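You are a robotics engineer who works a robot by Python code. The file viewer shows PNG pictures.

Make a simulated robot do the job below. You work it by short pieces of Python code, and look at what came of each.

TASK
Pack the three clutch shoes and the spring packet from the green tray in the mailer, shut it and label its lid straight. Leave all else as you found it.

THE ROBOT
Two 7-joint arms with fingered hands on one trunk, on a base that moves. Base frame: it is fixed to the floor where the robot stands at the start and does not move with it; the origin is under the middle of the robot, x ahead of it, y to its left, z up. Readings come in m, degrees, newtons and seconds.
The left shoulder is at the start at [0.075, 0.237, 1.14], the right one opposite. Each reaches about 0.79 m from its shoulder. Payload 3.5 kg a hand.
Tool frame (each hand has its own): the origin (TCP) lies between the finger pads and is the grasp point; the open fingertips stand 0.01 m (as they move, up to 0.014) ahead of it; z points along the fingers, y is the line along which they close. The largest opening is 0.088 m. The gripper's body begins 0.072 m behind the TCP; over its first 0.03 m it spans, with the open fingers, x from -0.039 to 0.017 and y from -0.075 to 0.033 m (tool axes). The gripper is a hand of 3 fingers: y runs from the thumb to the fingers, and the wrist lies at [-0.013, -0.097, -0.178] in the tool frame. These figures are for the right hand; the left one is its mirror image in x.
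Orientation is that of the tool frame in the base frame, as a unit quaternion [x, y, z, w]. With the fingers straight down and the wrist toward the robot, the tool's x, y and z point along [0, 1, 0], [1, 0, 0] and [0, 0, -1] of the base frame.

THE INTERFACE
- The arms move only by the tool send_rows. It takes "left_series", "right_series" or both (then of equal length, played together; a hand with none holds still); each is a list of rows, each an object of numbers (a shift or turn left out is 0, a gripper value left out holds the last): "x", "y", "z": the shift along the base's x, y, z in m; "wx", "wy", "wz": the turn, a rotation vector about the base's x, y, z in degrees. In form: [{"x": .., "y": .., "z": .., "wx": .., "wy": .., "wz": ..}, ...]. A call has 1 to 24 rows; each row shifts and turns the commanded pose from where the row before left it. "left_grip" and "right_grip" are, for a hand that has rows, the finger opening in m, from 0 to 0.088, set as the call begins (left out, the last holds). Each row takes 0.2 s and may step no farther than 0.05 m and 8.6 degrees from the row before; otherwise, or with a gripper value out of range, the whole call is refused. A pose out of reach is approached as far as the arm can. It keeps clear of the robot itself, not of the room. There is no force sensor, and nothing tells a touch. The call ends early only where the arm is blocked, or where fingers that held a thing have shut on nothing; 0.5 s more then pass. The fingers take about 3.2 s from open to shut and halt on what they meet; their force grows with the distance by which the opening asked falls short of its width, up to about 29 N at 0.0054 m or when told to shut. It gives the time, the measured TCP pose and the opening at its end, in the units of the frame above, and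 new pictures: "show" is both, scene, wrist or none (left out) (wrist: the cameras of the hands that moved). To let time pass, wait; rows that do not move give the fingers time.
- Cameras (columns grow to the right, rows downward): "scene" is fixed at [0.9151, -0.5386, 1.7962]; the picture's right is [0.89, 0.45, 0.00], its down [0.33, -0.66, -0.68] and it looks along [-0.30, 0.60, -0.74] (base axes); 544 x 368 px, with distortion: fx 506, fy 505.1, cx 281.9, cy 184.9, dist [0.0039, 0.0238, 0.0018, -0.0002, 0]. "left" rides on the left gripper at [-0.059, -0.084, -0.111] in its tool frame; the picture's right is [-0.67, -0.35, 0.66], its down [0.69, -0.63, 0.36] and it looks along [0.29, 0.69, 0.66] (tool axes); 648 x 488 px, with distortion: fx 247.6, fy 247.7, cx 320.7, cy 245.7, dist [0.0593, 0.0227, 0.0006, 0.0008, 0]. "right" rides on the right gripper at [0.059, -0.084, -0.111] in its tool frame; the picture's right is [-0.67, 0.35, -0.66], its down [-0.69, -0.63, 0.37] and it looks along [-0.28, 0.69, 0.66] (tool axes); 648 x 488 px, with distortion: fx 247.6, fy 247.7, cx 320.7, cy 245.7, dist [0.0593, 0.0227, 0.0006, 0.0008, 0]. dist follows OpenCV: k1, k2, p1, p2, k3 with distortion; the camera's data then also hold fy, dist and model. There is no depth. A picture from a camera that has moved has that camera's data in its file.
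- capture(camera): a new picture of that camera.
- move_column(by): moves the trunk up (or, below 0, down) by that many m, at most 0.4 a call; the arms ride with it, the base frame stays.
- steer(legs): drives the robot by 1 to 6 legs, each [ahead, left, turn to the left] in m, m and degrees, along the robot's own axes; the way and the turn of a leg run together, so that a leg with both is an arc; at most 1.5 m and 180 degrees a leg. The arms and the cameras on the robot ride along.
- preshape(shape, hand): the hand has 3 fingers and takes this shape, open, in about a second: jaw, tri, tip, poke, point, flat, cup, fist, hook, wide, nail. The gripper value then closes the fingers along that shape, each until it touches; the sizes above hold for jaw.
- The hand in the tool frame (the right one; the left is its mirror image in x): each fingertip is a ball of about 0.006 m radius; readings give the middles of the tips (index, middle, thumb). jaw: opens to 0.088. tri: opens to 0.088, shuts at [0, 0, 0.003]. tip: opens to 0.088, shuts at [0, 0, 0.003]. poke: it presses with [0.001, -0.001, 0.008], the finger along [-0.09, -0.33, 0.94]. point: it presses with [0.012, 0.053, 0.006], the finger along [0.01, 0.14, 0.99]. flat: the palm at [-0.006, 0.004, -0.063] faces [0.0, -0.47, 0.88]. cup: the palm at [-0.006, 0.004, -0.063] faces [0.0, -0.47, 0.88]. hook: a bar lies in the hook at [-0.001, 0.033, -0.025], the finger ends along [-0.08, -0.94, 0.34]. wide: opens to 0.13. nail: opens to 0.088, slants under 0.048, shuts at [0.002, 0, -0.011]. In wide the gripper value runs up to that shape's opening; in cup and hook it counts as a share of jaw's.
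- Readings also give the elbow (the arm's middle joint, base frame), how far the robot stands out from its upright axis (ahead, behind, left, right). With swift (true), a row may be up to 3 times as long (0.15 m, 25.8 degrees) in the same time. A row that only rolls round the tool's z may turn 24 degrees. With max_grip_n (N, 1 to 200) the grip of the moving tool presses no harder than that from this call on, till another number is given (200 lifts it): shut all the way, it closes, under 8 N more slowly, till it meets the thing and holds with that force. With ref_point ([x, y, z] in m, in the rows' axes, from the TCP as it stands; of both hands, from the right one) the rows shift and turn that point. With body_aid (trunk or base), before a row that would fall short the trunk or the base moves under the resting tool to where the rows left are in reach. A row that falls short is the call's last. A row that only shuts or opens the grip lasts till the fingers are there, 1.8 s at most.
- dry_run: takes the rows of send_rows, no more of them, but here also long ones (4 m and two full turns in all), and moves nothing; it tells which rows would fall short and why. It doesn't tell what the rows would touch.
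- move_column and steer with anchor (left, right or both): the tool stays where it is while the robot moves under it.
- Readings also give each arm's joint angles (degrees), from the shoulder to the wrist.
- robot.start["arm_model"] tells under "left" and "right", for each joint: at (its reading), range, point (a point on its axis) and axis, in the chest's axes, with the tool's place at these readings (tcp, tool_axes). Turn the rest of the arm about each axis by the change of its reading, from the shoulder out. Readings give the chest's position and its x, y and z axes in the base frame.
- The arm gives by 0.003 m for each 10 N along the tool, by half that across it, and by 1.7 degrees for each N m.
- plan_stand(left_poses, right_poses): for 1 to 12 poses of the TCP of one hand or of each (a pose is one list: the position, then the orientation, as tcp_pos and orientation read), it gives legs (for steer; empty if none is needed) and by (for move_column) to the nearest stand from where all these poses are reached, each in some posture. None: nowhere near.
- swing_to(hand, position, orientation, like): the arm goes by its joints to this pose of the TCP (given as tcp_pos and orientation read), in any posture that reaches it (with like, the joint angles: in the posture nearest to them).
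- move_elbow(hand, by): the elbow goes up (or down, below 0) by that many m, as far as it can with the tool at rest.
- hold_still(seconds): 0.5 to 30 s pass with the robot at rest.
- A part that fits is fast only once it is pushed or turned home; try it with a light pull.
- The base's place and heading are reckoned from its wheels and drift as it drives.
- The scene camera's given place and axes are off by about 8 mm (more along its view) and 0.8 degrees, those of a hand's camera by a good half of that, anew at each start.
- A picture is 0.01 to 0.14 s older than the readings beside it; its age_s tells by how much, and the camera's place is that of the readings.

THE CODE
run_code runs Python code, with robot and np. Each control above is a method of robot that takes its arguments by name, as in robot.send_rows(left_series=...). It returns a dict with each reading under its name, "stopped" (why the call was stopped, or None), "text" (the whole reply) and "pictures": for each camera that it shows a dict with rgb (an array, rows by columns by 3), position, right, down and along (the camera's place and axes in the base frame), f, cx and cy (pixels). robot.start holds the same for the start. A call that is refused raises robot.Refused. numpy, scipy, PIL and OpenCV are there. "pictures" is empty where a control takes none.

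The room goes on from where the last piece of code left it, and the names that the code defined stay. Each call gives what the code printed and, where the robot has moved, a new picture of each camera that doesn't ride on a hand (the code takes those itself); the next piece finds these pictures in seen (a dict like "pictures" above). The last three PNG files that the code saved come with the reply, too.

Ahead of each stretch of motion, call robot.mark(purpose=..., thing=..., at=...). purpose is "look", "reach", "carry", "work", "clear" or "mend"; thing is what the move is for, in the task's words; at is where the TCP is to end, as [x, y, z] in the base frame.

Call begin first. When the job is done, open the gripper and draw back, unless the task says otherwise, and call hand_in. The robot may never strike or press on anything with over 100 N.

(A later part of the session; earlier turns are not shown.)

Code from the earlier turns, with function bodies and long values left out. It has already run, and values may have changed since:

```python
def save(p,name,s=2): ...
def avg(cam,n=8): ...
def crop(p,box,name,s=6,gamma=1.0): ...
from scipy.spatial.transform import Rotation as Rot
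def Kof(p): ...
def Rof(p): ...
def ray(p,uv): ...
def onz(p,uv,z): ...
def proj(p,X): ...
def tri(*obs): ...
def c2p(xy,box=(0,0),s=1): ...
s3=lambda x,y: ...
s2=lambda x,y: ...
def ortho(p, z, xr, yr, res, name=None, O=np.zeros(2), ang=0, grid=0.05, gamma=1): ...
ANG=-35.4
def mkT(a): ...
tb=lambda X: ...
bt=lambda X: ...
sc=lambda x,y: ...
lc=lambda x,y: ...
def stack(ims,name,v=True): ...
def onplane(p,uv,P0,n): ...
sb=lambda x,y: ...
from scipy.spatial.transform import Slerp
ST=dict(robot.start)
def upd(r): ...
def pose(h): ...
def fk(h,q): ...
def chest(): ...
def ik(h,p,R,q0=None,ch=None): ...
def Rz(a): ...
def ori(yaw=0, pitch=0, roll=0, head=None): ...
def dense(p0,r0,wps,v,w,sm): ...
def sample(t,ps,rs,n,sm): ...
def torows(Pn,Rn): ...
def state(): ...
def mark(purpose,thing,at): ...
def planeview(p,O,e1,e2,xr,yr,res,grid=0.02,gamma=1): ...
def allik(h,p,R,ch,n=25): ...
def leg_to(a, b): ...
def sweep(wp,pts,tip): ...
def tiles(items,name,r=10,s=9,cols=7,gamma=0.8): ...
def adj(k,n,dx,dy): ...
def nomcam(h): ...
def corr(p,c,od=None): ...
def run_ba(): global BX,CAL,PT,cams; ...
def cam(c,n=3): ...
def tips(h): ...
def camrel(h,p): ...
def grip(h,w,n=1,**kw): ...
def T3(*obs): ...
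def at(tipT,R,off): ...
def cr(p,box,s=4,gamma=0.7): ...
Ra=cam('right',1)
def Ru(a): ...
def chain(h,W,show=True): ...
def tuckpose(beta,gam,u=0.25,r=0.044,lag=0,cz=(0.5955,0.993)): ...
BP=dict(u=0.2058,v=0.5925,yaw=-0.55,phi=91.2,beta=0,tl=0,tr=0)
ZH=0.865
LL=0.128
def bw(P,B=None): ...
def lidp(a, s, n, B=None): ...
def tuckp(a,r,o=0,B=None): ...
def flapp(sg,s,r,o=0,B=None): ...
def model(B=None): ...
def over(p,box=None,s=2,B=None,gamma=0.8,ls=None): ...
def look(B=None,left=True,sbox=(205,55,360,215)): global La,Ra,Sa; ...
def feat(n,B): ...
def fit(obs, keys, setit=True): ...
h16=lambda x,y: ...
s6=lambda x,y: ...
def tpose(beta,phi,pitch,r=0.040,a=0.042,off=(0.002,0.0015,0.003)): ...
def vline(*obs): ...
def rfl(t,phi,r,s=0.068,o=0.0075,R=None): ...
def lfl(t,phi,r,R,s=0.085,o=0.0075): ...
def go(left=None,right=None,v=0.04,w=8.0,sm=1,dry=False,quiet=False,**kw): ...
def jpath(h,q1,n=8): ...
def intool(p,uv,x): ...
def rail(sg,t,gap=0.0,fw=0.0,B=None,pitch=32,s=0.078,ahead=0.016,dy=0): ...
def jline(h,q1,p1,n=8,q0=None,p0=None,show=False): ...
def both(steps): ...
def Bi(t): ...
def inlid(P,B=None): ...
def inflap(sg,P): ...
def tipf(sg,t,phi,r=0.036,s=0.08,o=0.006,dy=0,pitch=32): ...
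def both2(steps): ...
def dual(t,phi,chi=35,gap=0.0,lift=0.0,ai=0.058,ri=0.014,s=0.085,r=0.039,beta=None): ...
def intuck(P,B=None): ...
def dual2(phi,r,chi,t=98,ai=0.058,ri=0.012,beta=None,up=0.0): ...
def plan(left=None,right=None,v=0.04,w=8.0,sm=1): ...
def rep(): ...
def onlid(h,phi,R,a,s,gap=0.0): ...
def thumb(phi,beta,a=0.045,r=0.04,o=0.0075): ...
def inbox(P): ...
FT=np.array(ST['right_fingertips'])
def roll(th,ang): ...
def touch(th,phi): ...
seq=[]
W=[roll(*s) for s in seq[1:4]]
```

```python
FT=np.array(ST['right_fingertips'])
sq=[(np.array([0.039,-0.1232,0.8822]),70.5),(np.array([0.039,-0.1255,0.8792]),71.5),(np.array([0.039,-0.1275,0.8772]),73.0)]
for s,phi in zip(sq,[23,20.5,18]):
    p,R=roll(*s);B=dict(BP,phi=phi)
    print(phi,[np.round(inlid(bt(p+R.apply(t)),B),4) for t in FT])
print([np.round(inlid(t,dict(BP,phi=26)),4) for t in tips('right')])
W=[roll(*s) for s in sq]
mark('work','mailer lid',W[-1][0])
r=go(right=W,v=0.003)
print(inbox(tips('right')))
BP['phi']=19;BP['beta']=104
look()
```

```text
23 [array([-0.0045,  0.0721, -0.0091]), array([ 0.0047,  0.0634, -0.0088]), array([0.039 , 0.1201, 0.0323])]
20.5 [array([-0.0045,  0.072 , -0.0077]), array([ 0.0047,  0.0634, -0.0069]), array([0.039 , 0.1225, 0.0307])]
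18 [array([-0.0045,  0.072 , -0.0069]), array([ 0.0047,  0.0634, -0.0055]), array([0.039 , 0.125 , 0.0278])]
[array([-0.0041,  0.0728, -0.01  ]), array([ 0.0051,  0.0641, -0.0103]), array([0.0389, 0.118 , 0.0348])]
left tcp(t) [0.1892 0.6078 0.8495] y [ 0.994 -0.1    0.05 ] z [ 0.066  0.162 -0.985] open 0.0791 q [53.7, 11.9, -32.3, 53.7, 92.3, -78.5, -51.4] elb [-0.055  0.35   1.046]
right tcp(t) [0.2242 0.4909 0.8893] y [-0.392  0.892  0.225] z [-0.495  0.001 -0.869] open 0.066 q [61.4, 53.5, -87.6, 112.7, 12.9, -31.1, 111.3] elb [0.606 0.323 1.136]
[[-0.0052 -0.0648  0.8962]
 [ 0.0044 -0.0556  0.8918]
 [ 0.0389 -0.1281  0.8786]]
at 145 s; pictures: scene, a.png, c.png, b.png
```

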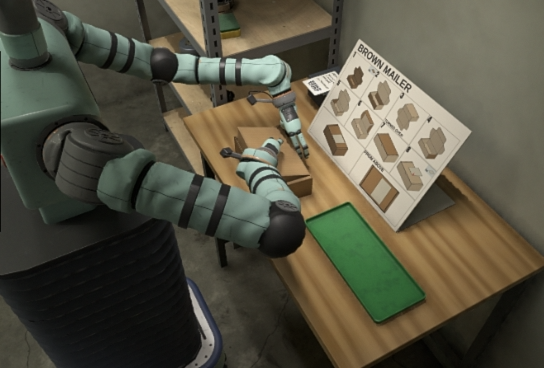

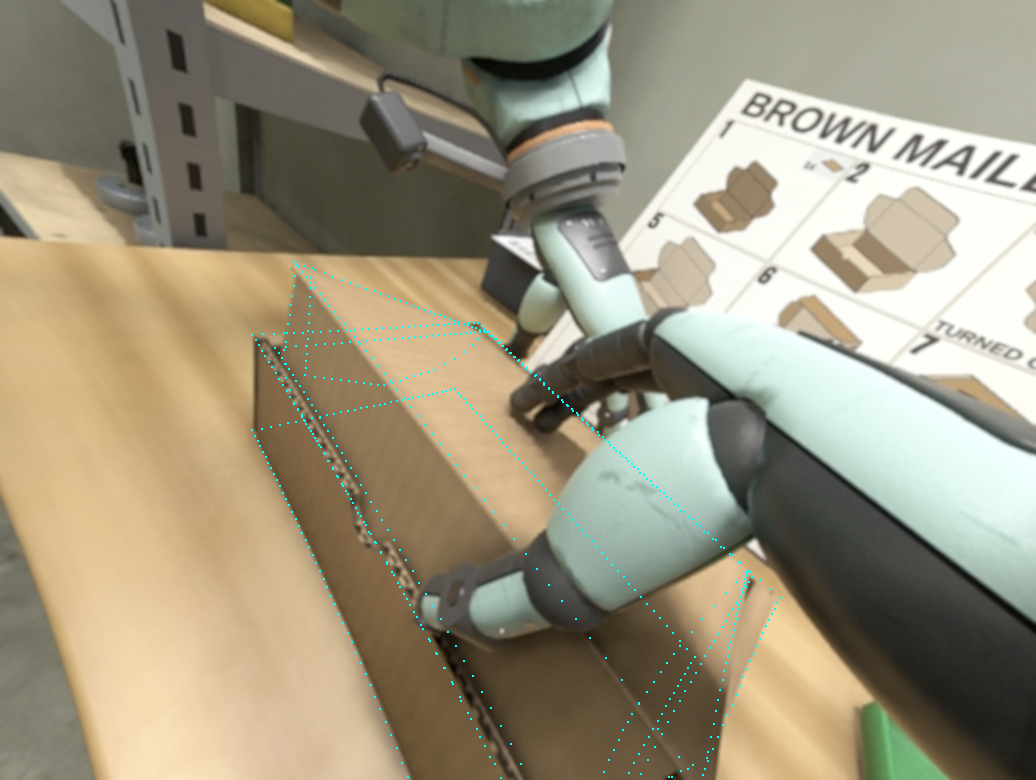

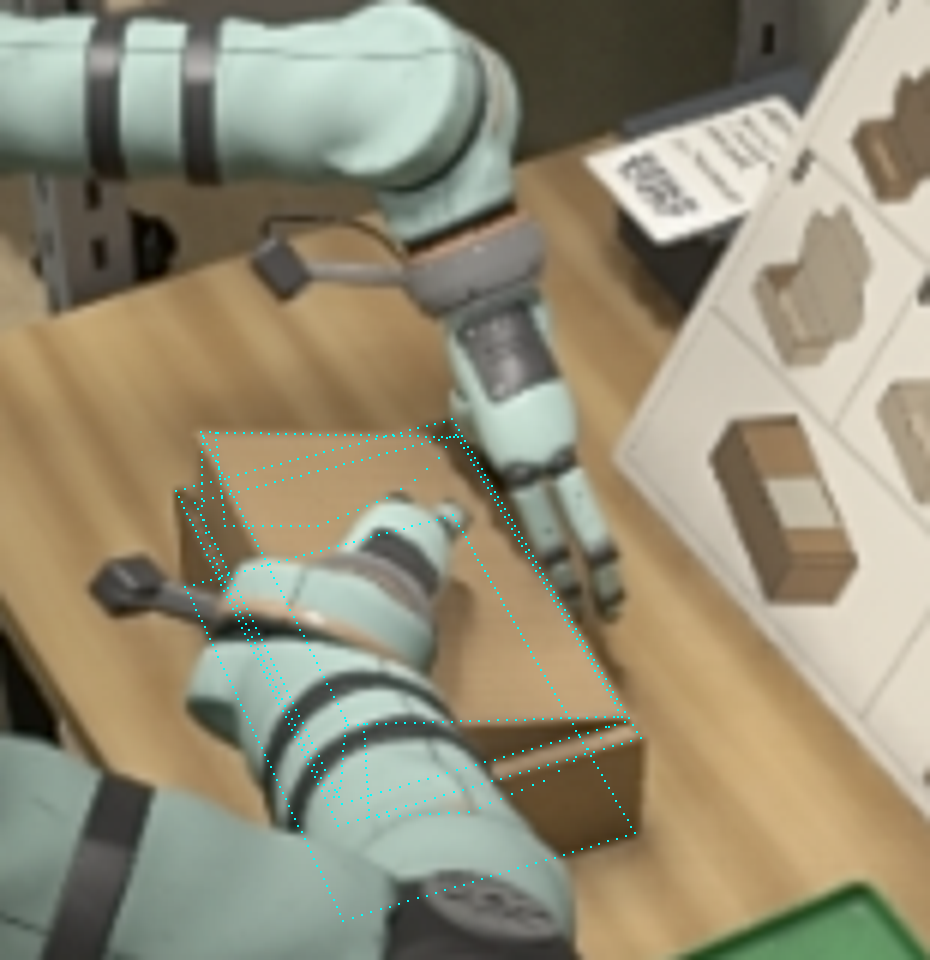

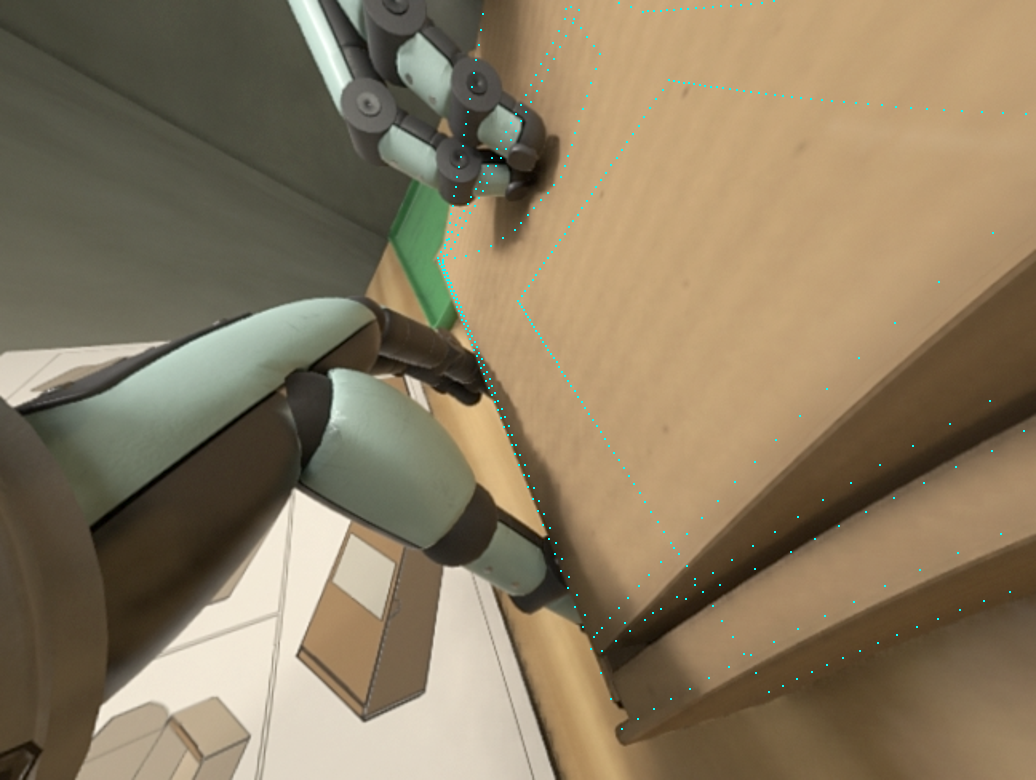

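```python
Rr=pose('right')[1]
OPEN=np.array([[0.005,0.049,0.002],[-0.009,0.05,0.003],[0,-0.05,0.001]])
def press(phi,s,R,a=0.0045,extra=0.0):
    B=dict(BP,phi=phi);return at(lidp(a,s,-0.0075+extra,B),R,OPEN[1]),R
W=[press(14,0.066,Rr)+(0.003,),press(9,0.068,Rr)+(0.003,),press(4,0.070,Rr)+(0.003,),press(0,0.071,Rr,extra=0.001)+(0.002,)]
for p,R,_ in W: print(np.round([inbox(bt(p+R.apply(t))) for t in OPEN],4).tolist())
mark('work','mailer lid',W[-1][0])
r=go(right=W,v=0.003,right_grip=0.088)
print(inbox(tips('right')),ST['right_fingertips'])
BP['phi']=0;BP['beta']=90
look()
```

```text
[[-0.0044, -0.0707, 0.8951], [0.0045, -0.0622, 0.8882], [0.0497, -0.1503, 0.8715]]
[[-0.0044, -0.0745, 0.8899], [0.0045, -0.066, 0.883], [0.0497, -0.1541, 0.8663]]
[[-0.0044, -0.0778, 0.8842], [0.0045, -0.0693, 0.8774], [0.0497, -0.1574, 0.8606]]
[[-0.0044, -0.0795, 0.8783], [0.0045, -0.071, 0.8715], [0.0497, -0.1591, 0.8547]]
left tcp(t) [0.1892 0.6075 0.8495] y [ 0.993 -0.102  0.05 ] z [ 0.066  0.162 -0.985] open 0.0865 q [53.6, 11.9, -32.3, 53.8, 92.3, -78.5, -51.4] elb [-0.055  0.35   1.046]
right tcp(t) [0.2259 0.465  0.8669] y [-0.399  0.89   0.22 ] z [-0.497 -0.008 -0.868] open 0.084 q [55.2, 53.1, -86.0, 114.1, 8.5, -32.5, 111.0] elb [0.613 0.308 1.114]
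[[-0.0049 -0.0818  0.8768]
 [ 0.0048 -0.0756  0.8704]
 [ 0.0499 -0.1604  0.8555]] [[0.0043, 0.0483, 0.0031], [-0.0088, 0.0471, 0.0034], [-0.0003, -0.0497, 0.0004]]
at 148 s; pictures: scene, a.png, c.png, b.png
```

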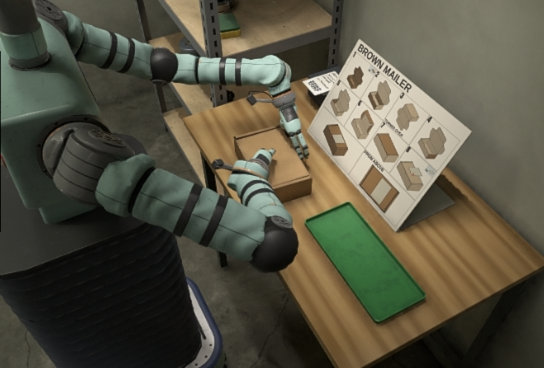

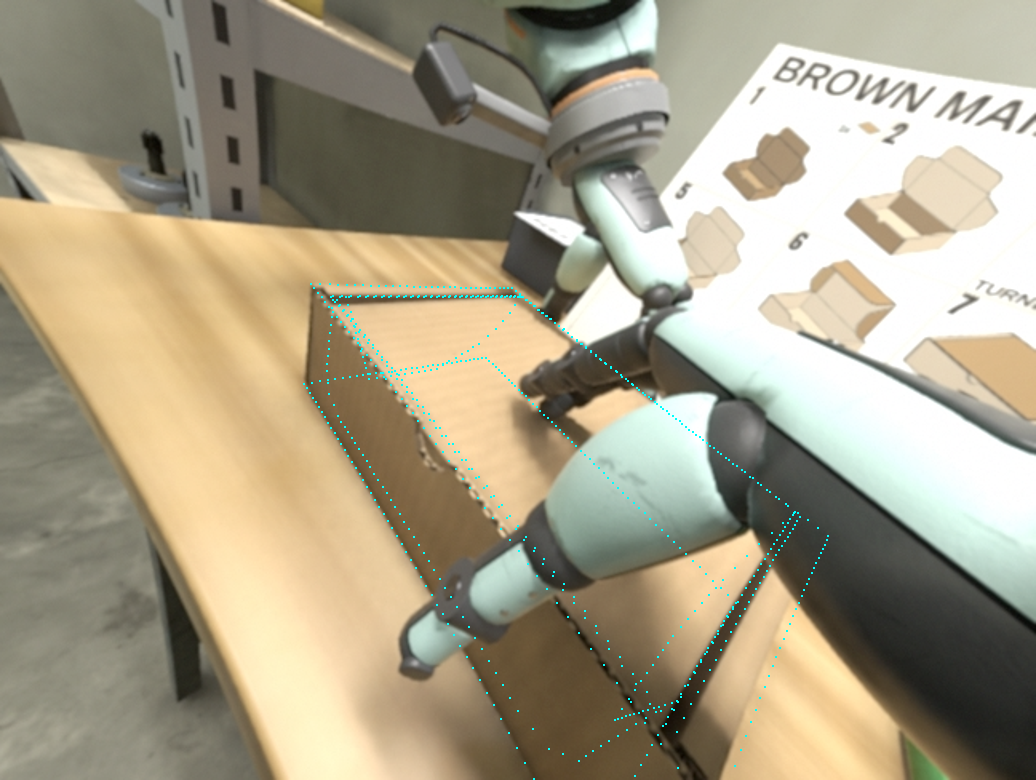

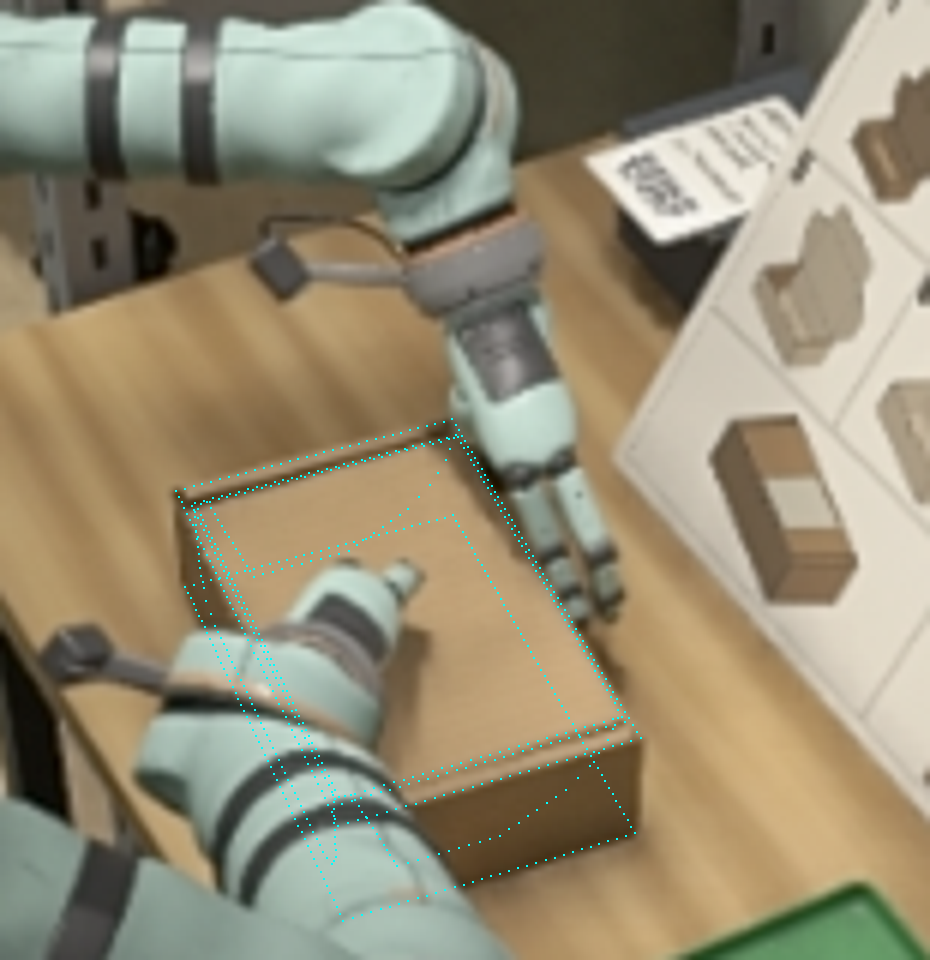

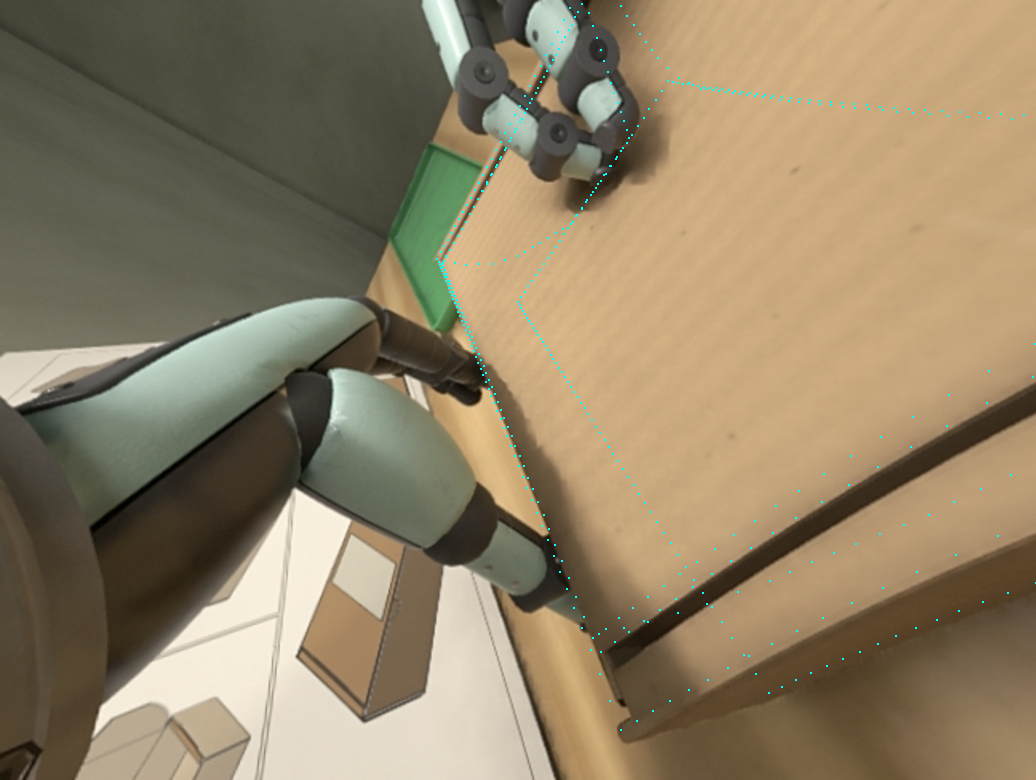

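```python
Ra=cam('right',4);Sa=cam('scene',6);La=cam('left',3)
cr(Ra,(170,110,400,330),5).save('a.png')
cr(Sa,(285,50,355,120),14).save('b.png')
cr(La,(170,300,310,460),7).save('c.png')
import os; print(sorted(os.listdir('.')))
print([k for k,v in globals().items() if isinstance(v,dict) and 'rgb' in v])
```

```text
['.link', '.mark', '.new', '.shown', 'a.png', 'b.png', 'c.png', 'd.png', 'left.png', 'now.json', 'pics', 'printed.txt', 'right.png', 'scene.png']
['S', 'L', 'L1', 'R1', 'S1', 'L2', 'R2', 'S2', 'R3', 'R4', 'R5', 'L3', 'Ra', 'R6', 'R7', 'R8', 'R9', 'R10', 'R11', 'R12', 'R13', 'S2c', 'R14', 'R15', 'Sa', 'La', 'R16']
at 148 s; pictures: a.png, b.png, c.png
```

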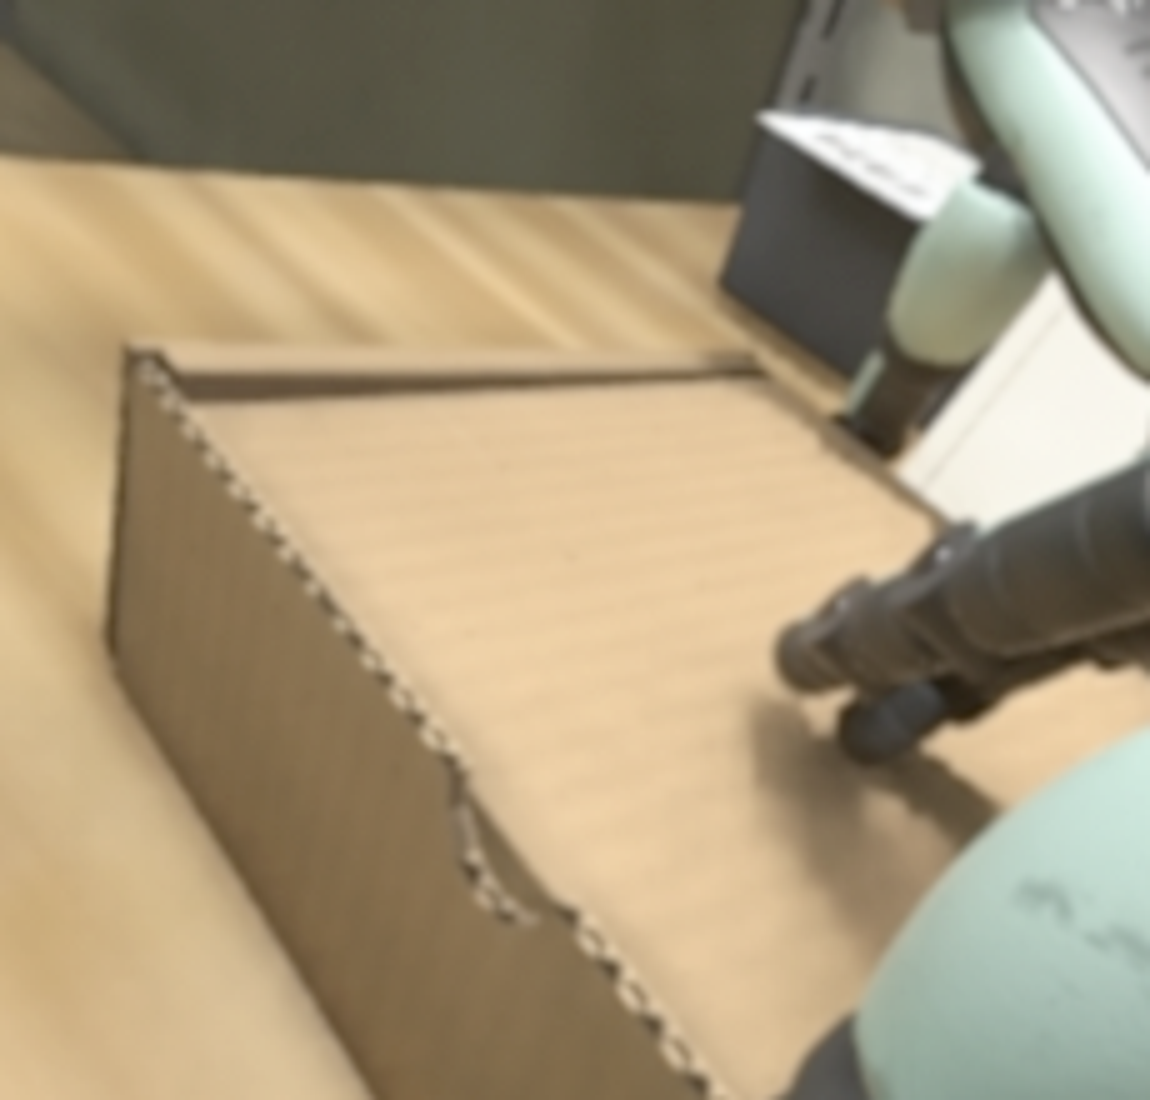

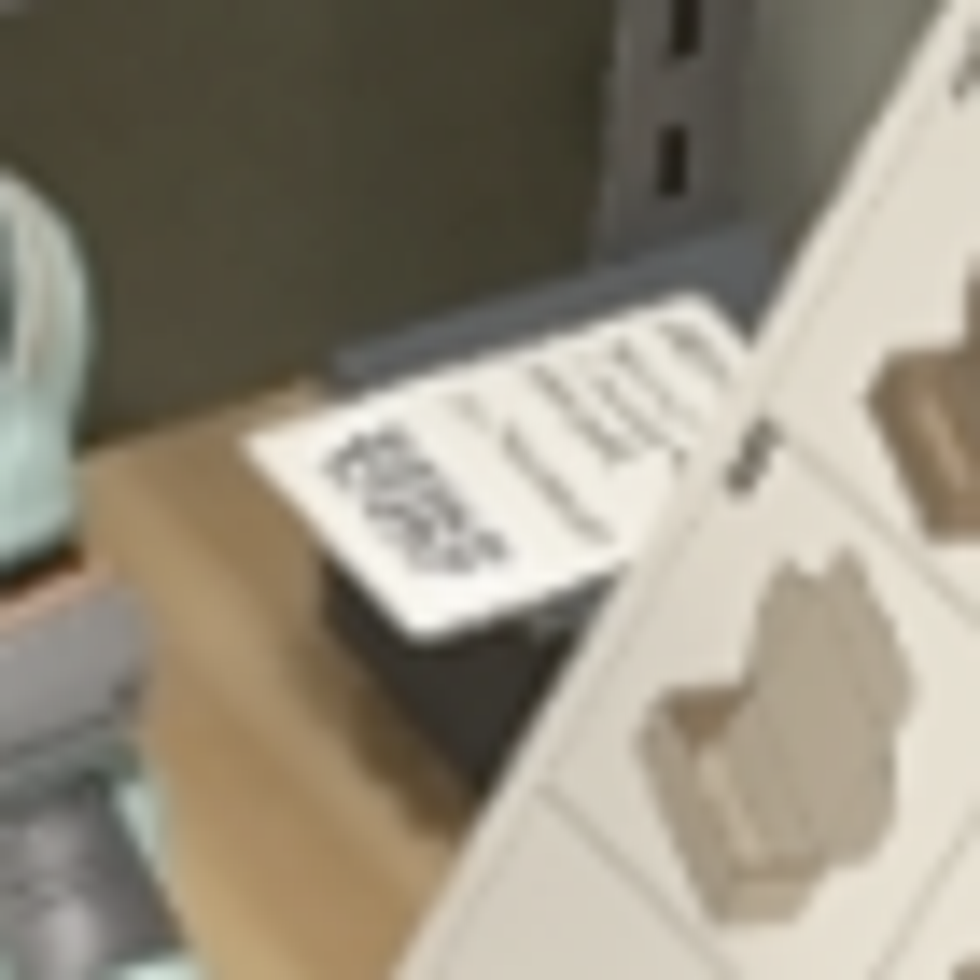

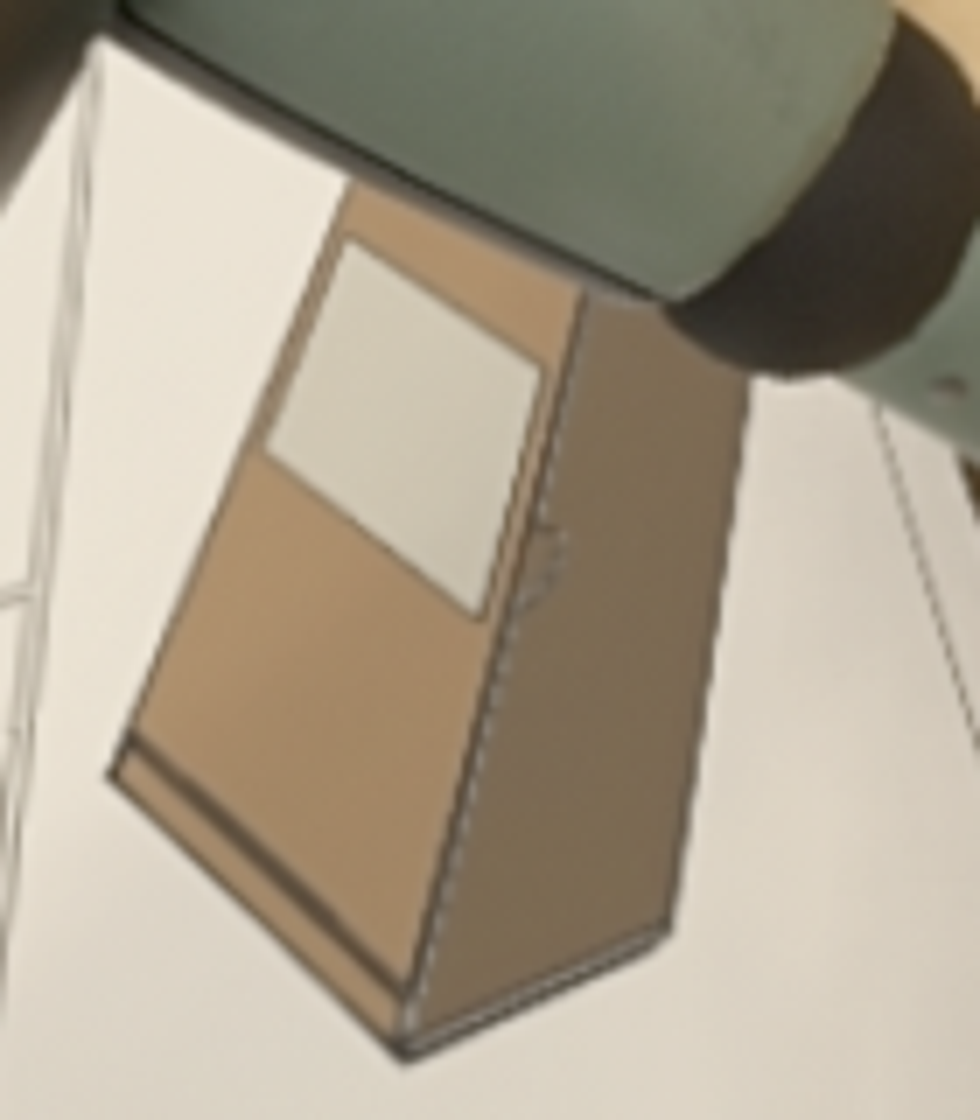

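```python
def Rlab(psi,yaw,tilt):
    # hand for the label: psi heading relative to label's long axis, yaw of the label, tilt far end down
    ax=tb(mkT(yaw)@[1,0,0])
    return Rot.from_rotvec(-ax*np.radians(tilt))*ori(yaw+psi,90,180)
print(bt(Rlab(0,0,20).apply([0,0,1])),bt(Rlab(-30,0,0).apply([0,1,0])))
ch=chest()
for psi in (0,-15,-30,-45):
    print('psi',psi)
    for nm,P,R in (('pre',np.array([0.017+0.05*np.sin(np.radians(psi)),0.76-0.05*np.cos(np.radians(psi)),0.874]),Rlab(psi,-2,0)),('pick',[0.017,0.76,0.874],Rlab(psi,-2,0)),('peel',[0.017,0.775,0.93],Rlab(psi,-2,30)),('place',bw([0.02,-0.112,0.888]),Rlab(psi,-7.6,14)),('out',bw([0.0,-0.16,0.895]),Rlab(psi,-7.6,20))):
        for q,pts in allik('left',tb(P),R,ch,14):
            print('  ',nm,q.round(),'elb',bt(pts[3]).round(2),'wr',bt(pts[5]).round(3))
```

```text
[ 0.      0.9397 -0.342 ] [ 0. -0. -1.]
psi 0
   pre [ 34.  16. -25.  73. 163.  56.  23.] elb [-0.1   0.27  0.98] wr [0.023 0.532 0.971]
   pre [ 63.  38. -84.  75.  24. -52. -74.] elb [-0.16  0.36  1.11] wr [0.023 0.532 0.971]
   pick [ 42.   5.  -8.  55. 163.  46.  10.] elb [-0.05  0.31  1.  ] wr [0.023 0.582 0.971]
   pick [ 58.  28. -65.  56.  24. -43. -99.] elb [-0.12  0.36  1.07] wr [0.023 0.582 0.971]
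   pick [ 49. -17.  44.  56.  -9. -39. 171.] elb [0.05 0.3  1.02] wr [0.023 0.582 0.971]
   peel [  75.   20.  -55.   31.   79.  -73. -136.] elb [-0.06  0.4   1.15] wr [0.026 0.669 1.103]
   peel [ 69.   7.   2.  31. 163.  84. -15.] elb [-0.02  0.39  1.11] wr [0.026 0.669 1.103]
   peel [  87.   23. -104.   32.  -90.   56.   11.] elb [-0.06  0.41  1.19] wr [0.026 0.669 1.103]
   place [ 57.  17. -82. 106. 158. 111.  56.] elb [-0.07  0.35  1.05] wr [0.215 0.323 1.025]
   place [  57.   17.  -81.  106.   50. -111.  -53.] elb [-0.07  0.35  1.04] wr [0.215 0.323 1.025]
   place [ 100.    8. -119.  105. -163.   80.  113.] elb [0.03 0.4  1.23] wr [0.215 0.323 1.025]
   out [  15.    1.  -51.  116.   27. -123.  -93.] elb [-0.03  0.16  0.92] wr [0.191 0.293 1.047]
   out [  99.   14. -115.  117. -163.   85.  111.] elb [0.01 0.41 1.24] wr [0.191 0.293 1.047]
   out [ 41.  17. -70. 117. 143. 127.  33.] elb [-0.09  0.29  0.99] wr [0.191 0.293 1.047]
psi -15
   pre [ 70.  44. -99.  75.  12. -29. -72.] elb [-0.19  0.37  1.15] wr [-0.036  0.538  0.971]
   pre [  84.   39. -124.   74.  163.   30.  129.] elb [-0.15  0.39  1.19] wr [-0.036  0.538  0.971]
   pre [ 31.  -2.  11.  73.  29. -56. 171.] elb [-0.03  0.25  0.96] wr [-0.036  0.538  0.971]
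   pick [  49.   27.  -44.   56. -157.   33.   16.] elb [-0.14  0.33  1.04] wr [-0.023  0.586  0.971]
   pick [  54.   31.  -58.   56.   39.  -29. -136.] elb [-0.15  0.34  1.06] wr [-0.023  0.586  0.971]
   pick [ 58. -18.  68.  56. 163.  50. -75.] elb [0.06 0.32 1.04] wr [-0.023  0.586  0.971]
   pick [  84.   29. -129.   56.  163.   18.  143.] elb [-0.1   0.4   1.18] wr [-0.023  0.586  0.971]
   pick [ 41.   2.   9.  55.  28. -47. 171.] elb [-0.04  0.3   0.99] wr [-0.023  0.586  0.971]
   peel [  74.   25.  -57.   32.   96.  -68. -158.] elb [-0.09  0.4   1.15] wr [-0.02   0.673  1.101]
   peel [ 81.  -3.  86.  32. -27. -78. 171.] elb [0.01 0.39 1.15] wr [-0.02   0.673  1.101]
   peel [  76.   26.  -67.   32. -111.   65.  -14.] elb [-0.09  0.4   1.16] wr [-0.02   0.673  1.101]
   peel [ 68.   7.  20.  31. 163.  85. -38.] elb [-0.03  0.39  1.11] wr [-0.02   0.673  1.101]
   place [ 44.  22. -70. 112.  38. -95. -83.] elb [-0.12  0.31  1.01] wr [0.17  0.332 1.024]
   place [ 29.  14. -56. 111. 152.  97.  20.] elb [-0.09  0.24  0.95] wr [0.17  0.332 1.024]
   out [ 57.  30. -84. 123.  50. -97. -63.] elb [-0.14  0.35  1.07] wr [0.145 0.302 1.046]
   out [ 35.  24. -64. 122. 158. 107.  29.] elb [-0.13  0.27  0.98] wr [0.145 0.302 1.046]
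psi -30
   pre [  65.   47.  -91.   67.   41.   -4. -130.] elb [-0.2   0.35  1.13] wr [-0.091  0.559  0.971]
   pre [  71.   46. -103.   67.  130.    5.  145.] elb [-0.19  0.36  1.16] wr [-0.091  0.559  0.971]
   pre [  48.   42.  -56.   67. -119.   23.  -10.] elb [-0.21  0.31  1.07] wr [-0.092  0.559  0.971]
   pre [  66.   47.  -94.   67. -160.    4.   70.] elb [-0.2   0.35  1.14] wr [-0.091  0.559  0.971]
   pick [ 56.  33. -60.  49.  92. -22. 163.] elb [-0.15  0.35  1.08] wr [-0.066  0.602  0.971]
   pick [ 69.  36. -94.  49. -39.   7. -52.] elb [-0.15  0.37  1.12] wr [-0.067  0.602  0.971]
   pick [  54.   32.  -56.   49. -103.   24.  -29.] elb [-0.15  0.35  1.07] wr [-0.066  0.602  0.971]
   pick [ 70.  36. -98.  49. 163.  -6. 116.] elb [-0.15  0.38  1.13] wr [-0.066  0.602  0.971]
   place [  46.   31.  -72.  114.   40.  -73. -100.] elb [-0.16  0.31  1.03] wr [0.128 0.352 1.021]
   place [ 12.   4. -36. 113. 163.  89. -17.] elb [-0.06  0.15  0.92] wr [0.128 0.352 1.021]
   out [ 10.  11. -39. 123. 163. 101. -14.] elb [-0.09  0.15  0.92] wr [0.104 0.322 1.041]
   out [ 51.  38. -78. 124.  46. -77. -90.] elb [-0.18  0.32  1.06] wr [0.104 0.322 1.041]
psi -45
   pre [ 49.  37. -46.  49. -83.  41. -73.] elb [-0.18  0.33  1.06] wr [-0.14   0.594  0.971]
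   pre [ 51.  39. -52.  49. 125. -38. 126.] elb [-0.19  0.33  1.07] wr [-0.14   0.594  0.971]
   pre [  69.   43. -102.   49. -163.  -27.   85.] elb [-0.18  0.37  1.14] wr [-0.14   0.594  0.971]
   pre [  69.   43. -102.   49.    2.   27. -108.] elb [-0.18  0.37  1.14] wr [-0.14   0.594  0.971]
   pick [ 62.  28. -66.  27. 149. -40. 112.] elb [-0.12  0.37  1.09] wr [-0.104  0.629  0.971]
   pick [ 61.  27. -58.  27. -63.  42. -87.] elb [-0.12  0.37  1.09] wr [-0.104  0.629  0.971]
   pick [  71.   28. -109.   27.    5.   37. -106.] elb [-0.11  0.38  1.12] wr [-0.104  0.629  0.971]
   place [  50.   38.  -75.  112. -160.   51.   31.] elb [-0.18  0.32  1.06] wr [0.093 0.382 1.015]
   place [  95.   30. -126.  111.  163.   35.  120.] elb [-0.08  0.41  1.24] wr [0.093 0.382 1.015]
   place [  62.   40.  -88.  112.   39.  -44. -108.] elb [-0.18  0.36  1.11] wr [0.093 0.382 1.015]
   out [  43.   43.  -69.  122. -158.   60.   26.] elb [-0.21  0.29  1.05] wr [0.068 0.351 1.032]
   out [ -0. -10. -18. 120. 163. 113. -62.] elb [0.01 0.09 0.92] wr [0.068 0.351 1.032]
   out [  47.   44.  -73.  122.   52.  -57. -119.] elb [-0.21  0.31  1.06] wr [0.068 0.351 1.032]
   out [  98.   34. -128.  121.  163.   36.  122.] elb [-0.1   0.41  1.26] wr [0.068 0.351 1.032]
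at 148 s; pictures: none, as the robot has not moved
```

```python
PSI=-10
Rg=Rlab(PSI,-2,0);R0l=pose('left')[1];sl=Slerp([0,1],Rot.concatenate([R0l,Rg]))
print(np.degrees((Rg*R0l.inv()).magnitude()))
pre=np.array([0.017,0.76,0.877])-0.055*bt(Rg.apply([0,0,1]))
WL=[(tb([0.186,0.615,0.89]),sl(0.05)),(tb([0.13,0.635,0.925]),sl(0.35)),(tb([0.05,0.67,0.91]),sl(0.75)),(tb(pre),Rg)]
chain('left',WL)
HP=np.array([[0,0.05,0.003],[0,-0.05,0.003],[0,0.055,-0.03],[0.03,0.035,-0.08],[0.039,-0.03,-0.1],[-0.059,-0.084,-0.111]])
for p,R in WL: print(np.round([bt(p+R.apply(t)) for t in HP],3).tolist())
Rp=ori(BP['yaw']+90,0,0);R0r=pose('right')[1];sr=Slerp([0,1],Rot.concatenate([R0r,Rp]))
print(np.degrees((Rp*R0r.inv()).magnitude()))
pr=bt(pose('right')[0])
WR=[(tb(pr+[0.003,0,0.03]),sr(0.03)),(tb(bw([0.06,-0.10,0.93])),sr(0.35)),(tb(bw([0.11,-0.065,0.945])),sr(0.75)),(tb(bw([0.13,-0.045,0.945])),Rp)]
chain('right',WR+[(tb(bw([0.02,-0.025,0.874])),Rp),(tb(bw([0.02,-0.115,0.874])),Rp)])
go(left=WL,right=WR,dry=True)
```

```text
119.71707885282504
[0.186 0.615 0.89 ] [ 57.  14. -33.  58.  93. -83. -48.] err 0.0 elb [-0.06  0.36  1.06] wr [0.089 0.603 1.068]
[0.13  0.635 0.925] [ 57.  23. -40.  75.  82. -90. -58.] err 0.0 elb [-0.1   0.36  1.07] wr [0.085 0.573 1.113]
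[0.05 0.67 0.91] [ 50.  35. -50.  87.  53. -73. -90.] err 0.0 elb [-0.17  0.33  1.06] wr [0.036 0.529 1.055]
[0.006 0.706 0.877] [  47.   38.  -58.   77.   25.  -43. -111.] err 0.0 elb [-0.19  0.31  1.05] wr [-0.019  0.53   0.974]
[[0.235, 0.608, 0.886], [0.137, 0.624, 0.888], [0.24, 0.599, 0.918], [0.224, 0.62, 0.974], [0.16, 0.635, 0.997], [0.091, 0.547, 0.986]]
[[0.17, 0.618, 0.9], [0.089, 0.656, 0.945], [0.179, 0.596, 0.924], [0.187, 0.594, 0.985], [0.142, 0.613, 1.034], [0.044, 0.559, 1.024]]
[[0.066, 0.659, 0.864], [0.034, 0.687, 0.954], [0.068, 0.626, 0.869], [0.092, 0.588, 0.911], [0.08, 0.588, 0.979], [-0.029, 0.58, 1.002]]
[[0.006, 0.709, 0.827], [0.006, 0.709, 0.927], [-0.001, 0.677, 0.822], [0.018, 0.622, 0.842], [0.023, 0.6, 0.907], [-0.075, 0.61, 0.961]]
62.192069909264475
[0.229 0.465 0.897] [ 61.  56. -88. 118.  14. -32. 110.] err 0.0 elb [0.62 0.32 1.14] wr [0.366 0.389 1.026]
[0.264 0.479 0.93 ] [  86.   61. -109.  115.   17.  -11.   95.] err 0.0 elb [0.61 0.34 1.25] wr [0.399 0.433 1.074]
[0.318 0.508 0.945] [ 105.   57. -129.  103.    2.   18.   84.] err 0.0 elb [0.57 0.35 1.32] wr [0.434 0.493 1.111]
[0.34  0.525 0.945] [ 108.   53. -134.   96.   -8.   30.   77.] err 0.0 elb [0.55 0.36 1.33] wr [0.438 0.525 1.123]
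[0.234 0.559 0.874] [  98.   31. -128.   76.   -4.   26.   82.] err 0.0 elb [0.46 0.4  1.25] wr [0.332 0.559 1.052]
[0.222 0.47  0.874] [ 101.   36. -128.  100.    1.    5.   87.] err 0.0 elb [0.48 0.4  1.28] wr [0.32  0.47  1.052]
17 rows; every row is in reach
left fingertips at the last pose, as now bent (base frame): [[0.412, 0.579, 0.83], [0.421, 0.569, 0.827], [0.414, 0.574, 0.927]]
right fingertips at the last pose, as now bent (base frame): [[0.542, 0.26, 0.938], [0.551, 0.271, 0.937], [0.617, 0.197, 0.941]]
at 148 s; pictures: scene
```

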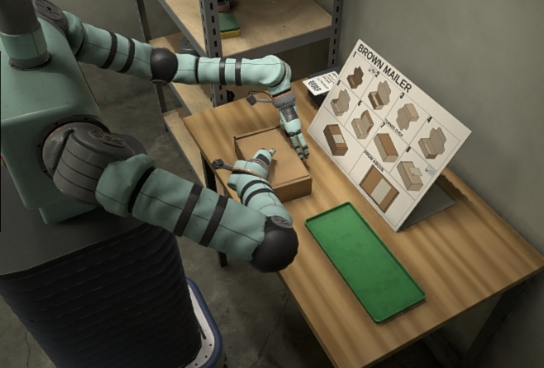

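```python
WR=[(tb(pr+[0.003,0,0.03]),sr(0.03),0.015),(tb(bw([0.06,-0.095,0.93])),sr(0.35)),(tb(bw([0.11,-0.05,0.945])),sr(0.75)),(tb(bw([0.125,-0.02,0.945])),Rp)]
go(right=WR+[(tb(bw([0.02,-0.025,0.874])),Rp),(tb(bw([0.02,-0.115,0.874])),Rp)],dry=True)
mark('reach','label',WL[-1][0])
r=go(left=WL,right=WR,left_grip=0.03,right_grip=0.04)
print(ST['left_fingertips'],ST['right_fingertips'])
Ra=cam('right',3);La=cam('left',3);Sa=cam('scene',4)
over(Ra,s=1.6).save('a.png');cr(La,(0,0,648,488),1.8).save('b.png');cr(Sa,(205,55,360,215),6).save('c.png')
```

```text
16 rows; every row is in reach
right fingertips at the last pose, as now bent (base frame): [[0.414, 0.284, 0.867], [0.423, 0.294, 0.866], [0.489, 0.22, 0.87]]
left tcp(t) [0.0064 0.7077 0.876 ] y [-0.001 -0.003 -1.   ] z [ 0.203  0.979 -0.003] open 0.0294 q [46.0, 38.6, -56.9, 78.3, 25.5, -44.4, -110.9] elb [-0.195  0.313  1.052]
right tcp(t) [0.3365 0.5495 0.9412] y [-0.991  0.132 -0.009] z [ 0.009 -0.005 -1.   ] open 0.0393 q [108.0, 49.3, -134.7, 89.6, -5.1, 33.6, 74.0] elb [0.535 0.368 1.325]
OFF right [-0.0022 -0.0007 -0.0038] clock: 152.6
left_tcp_pos: [0.4152, 0.5732, 0.876]
left_orientation: [0.649, -0.283, 0.282, -0.647]
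left_opening: 0.0294
left_shape: jaw
left_fingertips: [[-0.0045, 0.0196, 0.0021], [0.0087, 0.0211, 0
[[-0.0045, 0.0196, 0.0021], [0.0087, 0.0211, 0.0028], [-0.0001, -0.0208, 0.0021]] [[0.0042, 0.0262, 0.0029], [-0.0087, 0.0258, 0.0034], [-0.0002, -0.026, 0.0015]]
at 153 s; pictures: scene, a.png, b.png, c.png
```

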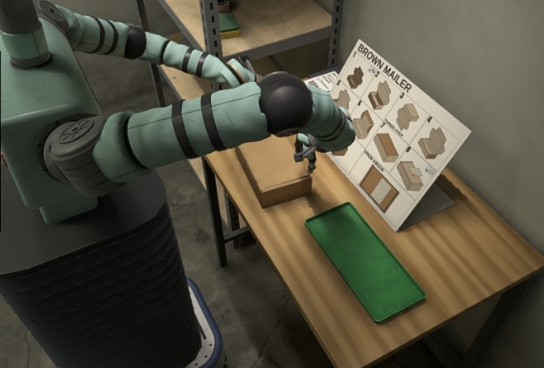

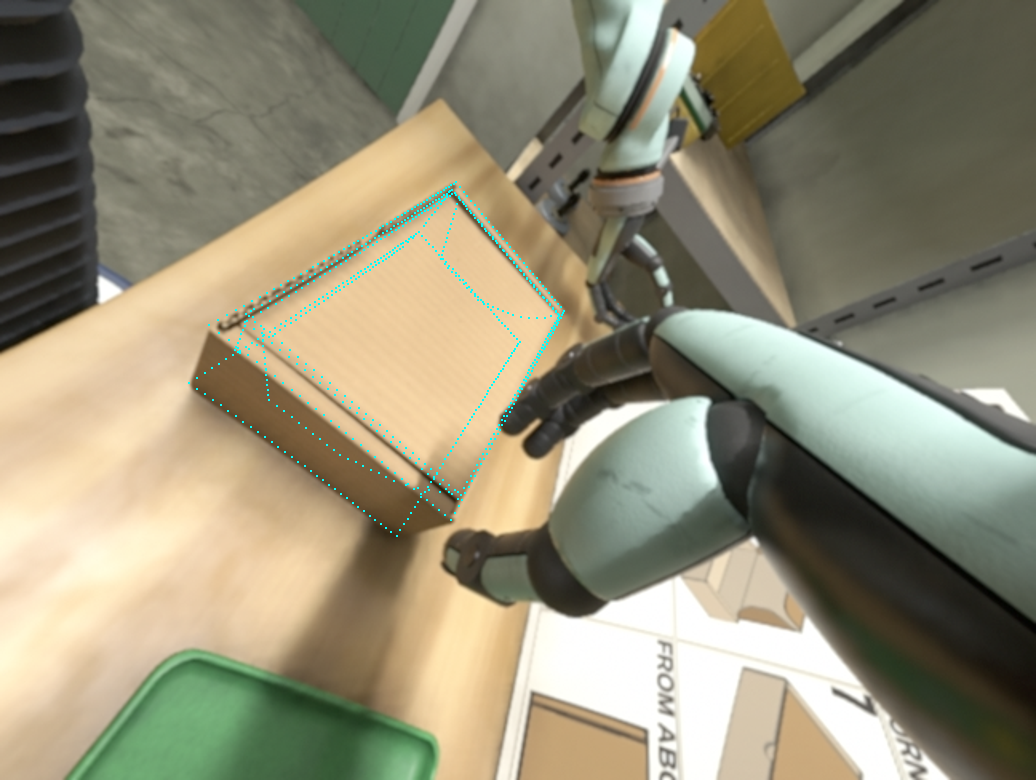

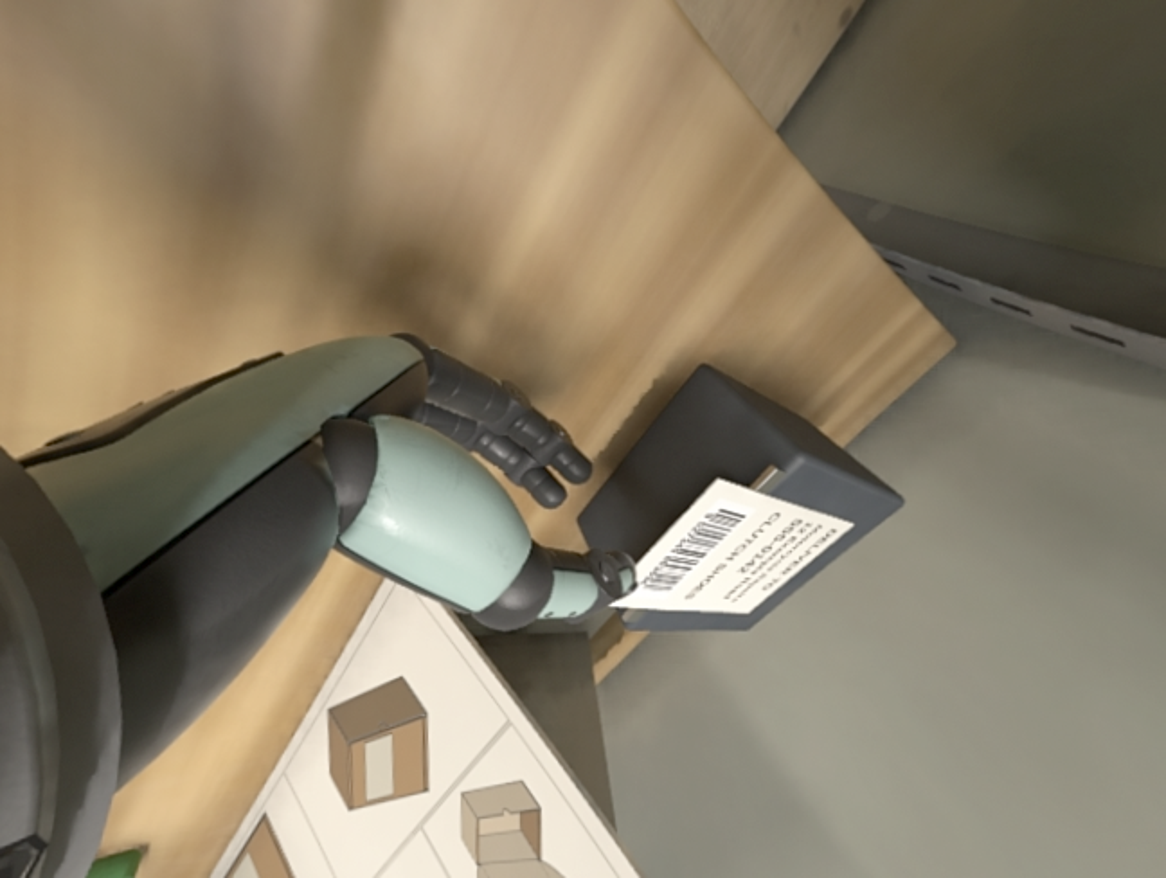

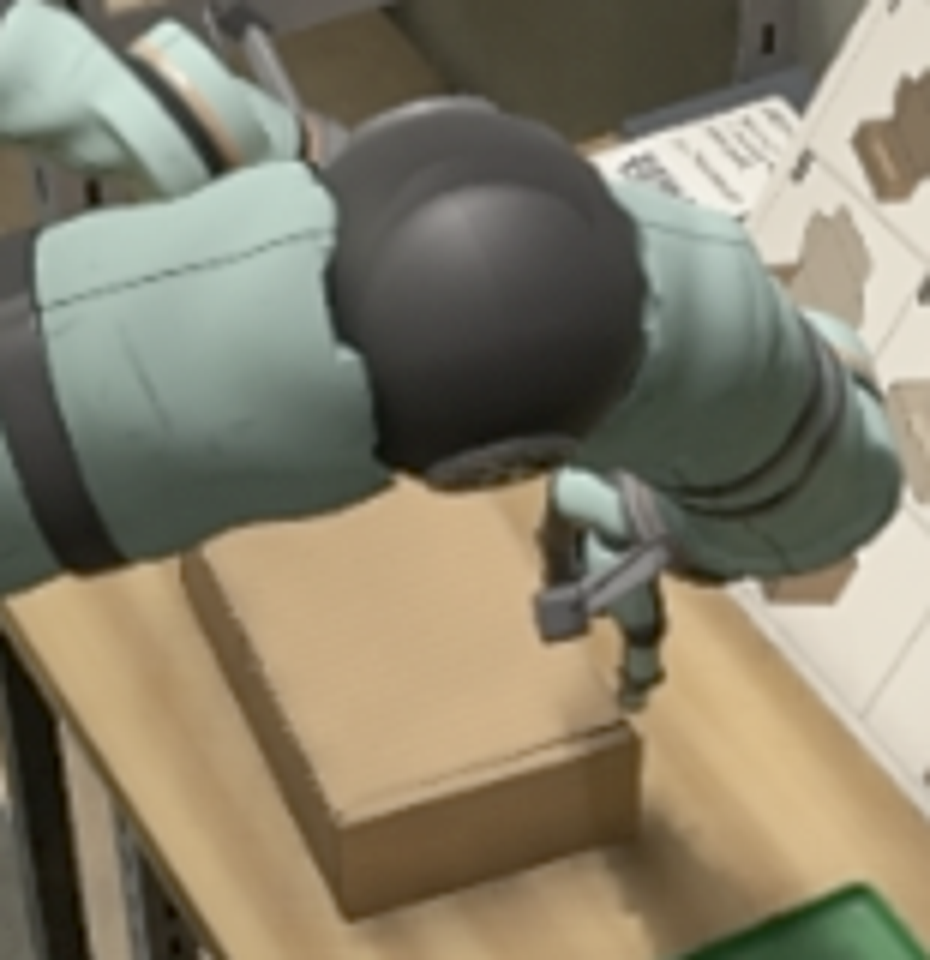

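```python
La=cam('left',4);L10=La
cr(La,(325,245,485,360),8).save('a.png')
ortho(La,0.874,(-0.06,0.10),(0.72,0.90),0.0002,'b.png',ang=ANG,grid=0.01)
Ra=cam('right',4);cr(Ra,(340,90,460,220),8).save('c.png')
print(La.keys())
```

```text
dict_keys(['position', 'right', 'down', 'along', 'f', 'cx', 'cy', 'fy', 'dist', 'model', 'age_s', 'rgb', 'raw'])
at 153 s; pictures: a.png, b.png, c.png
```

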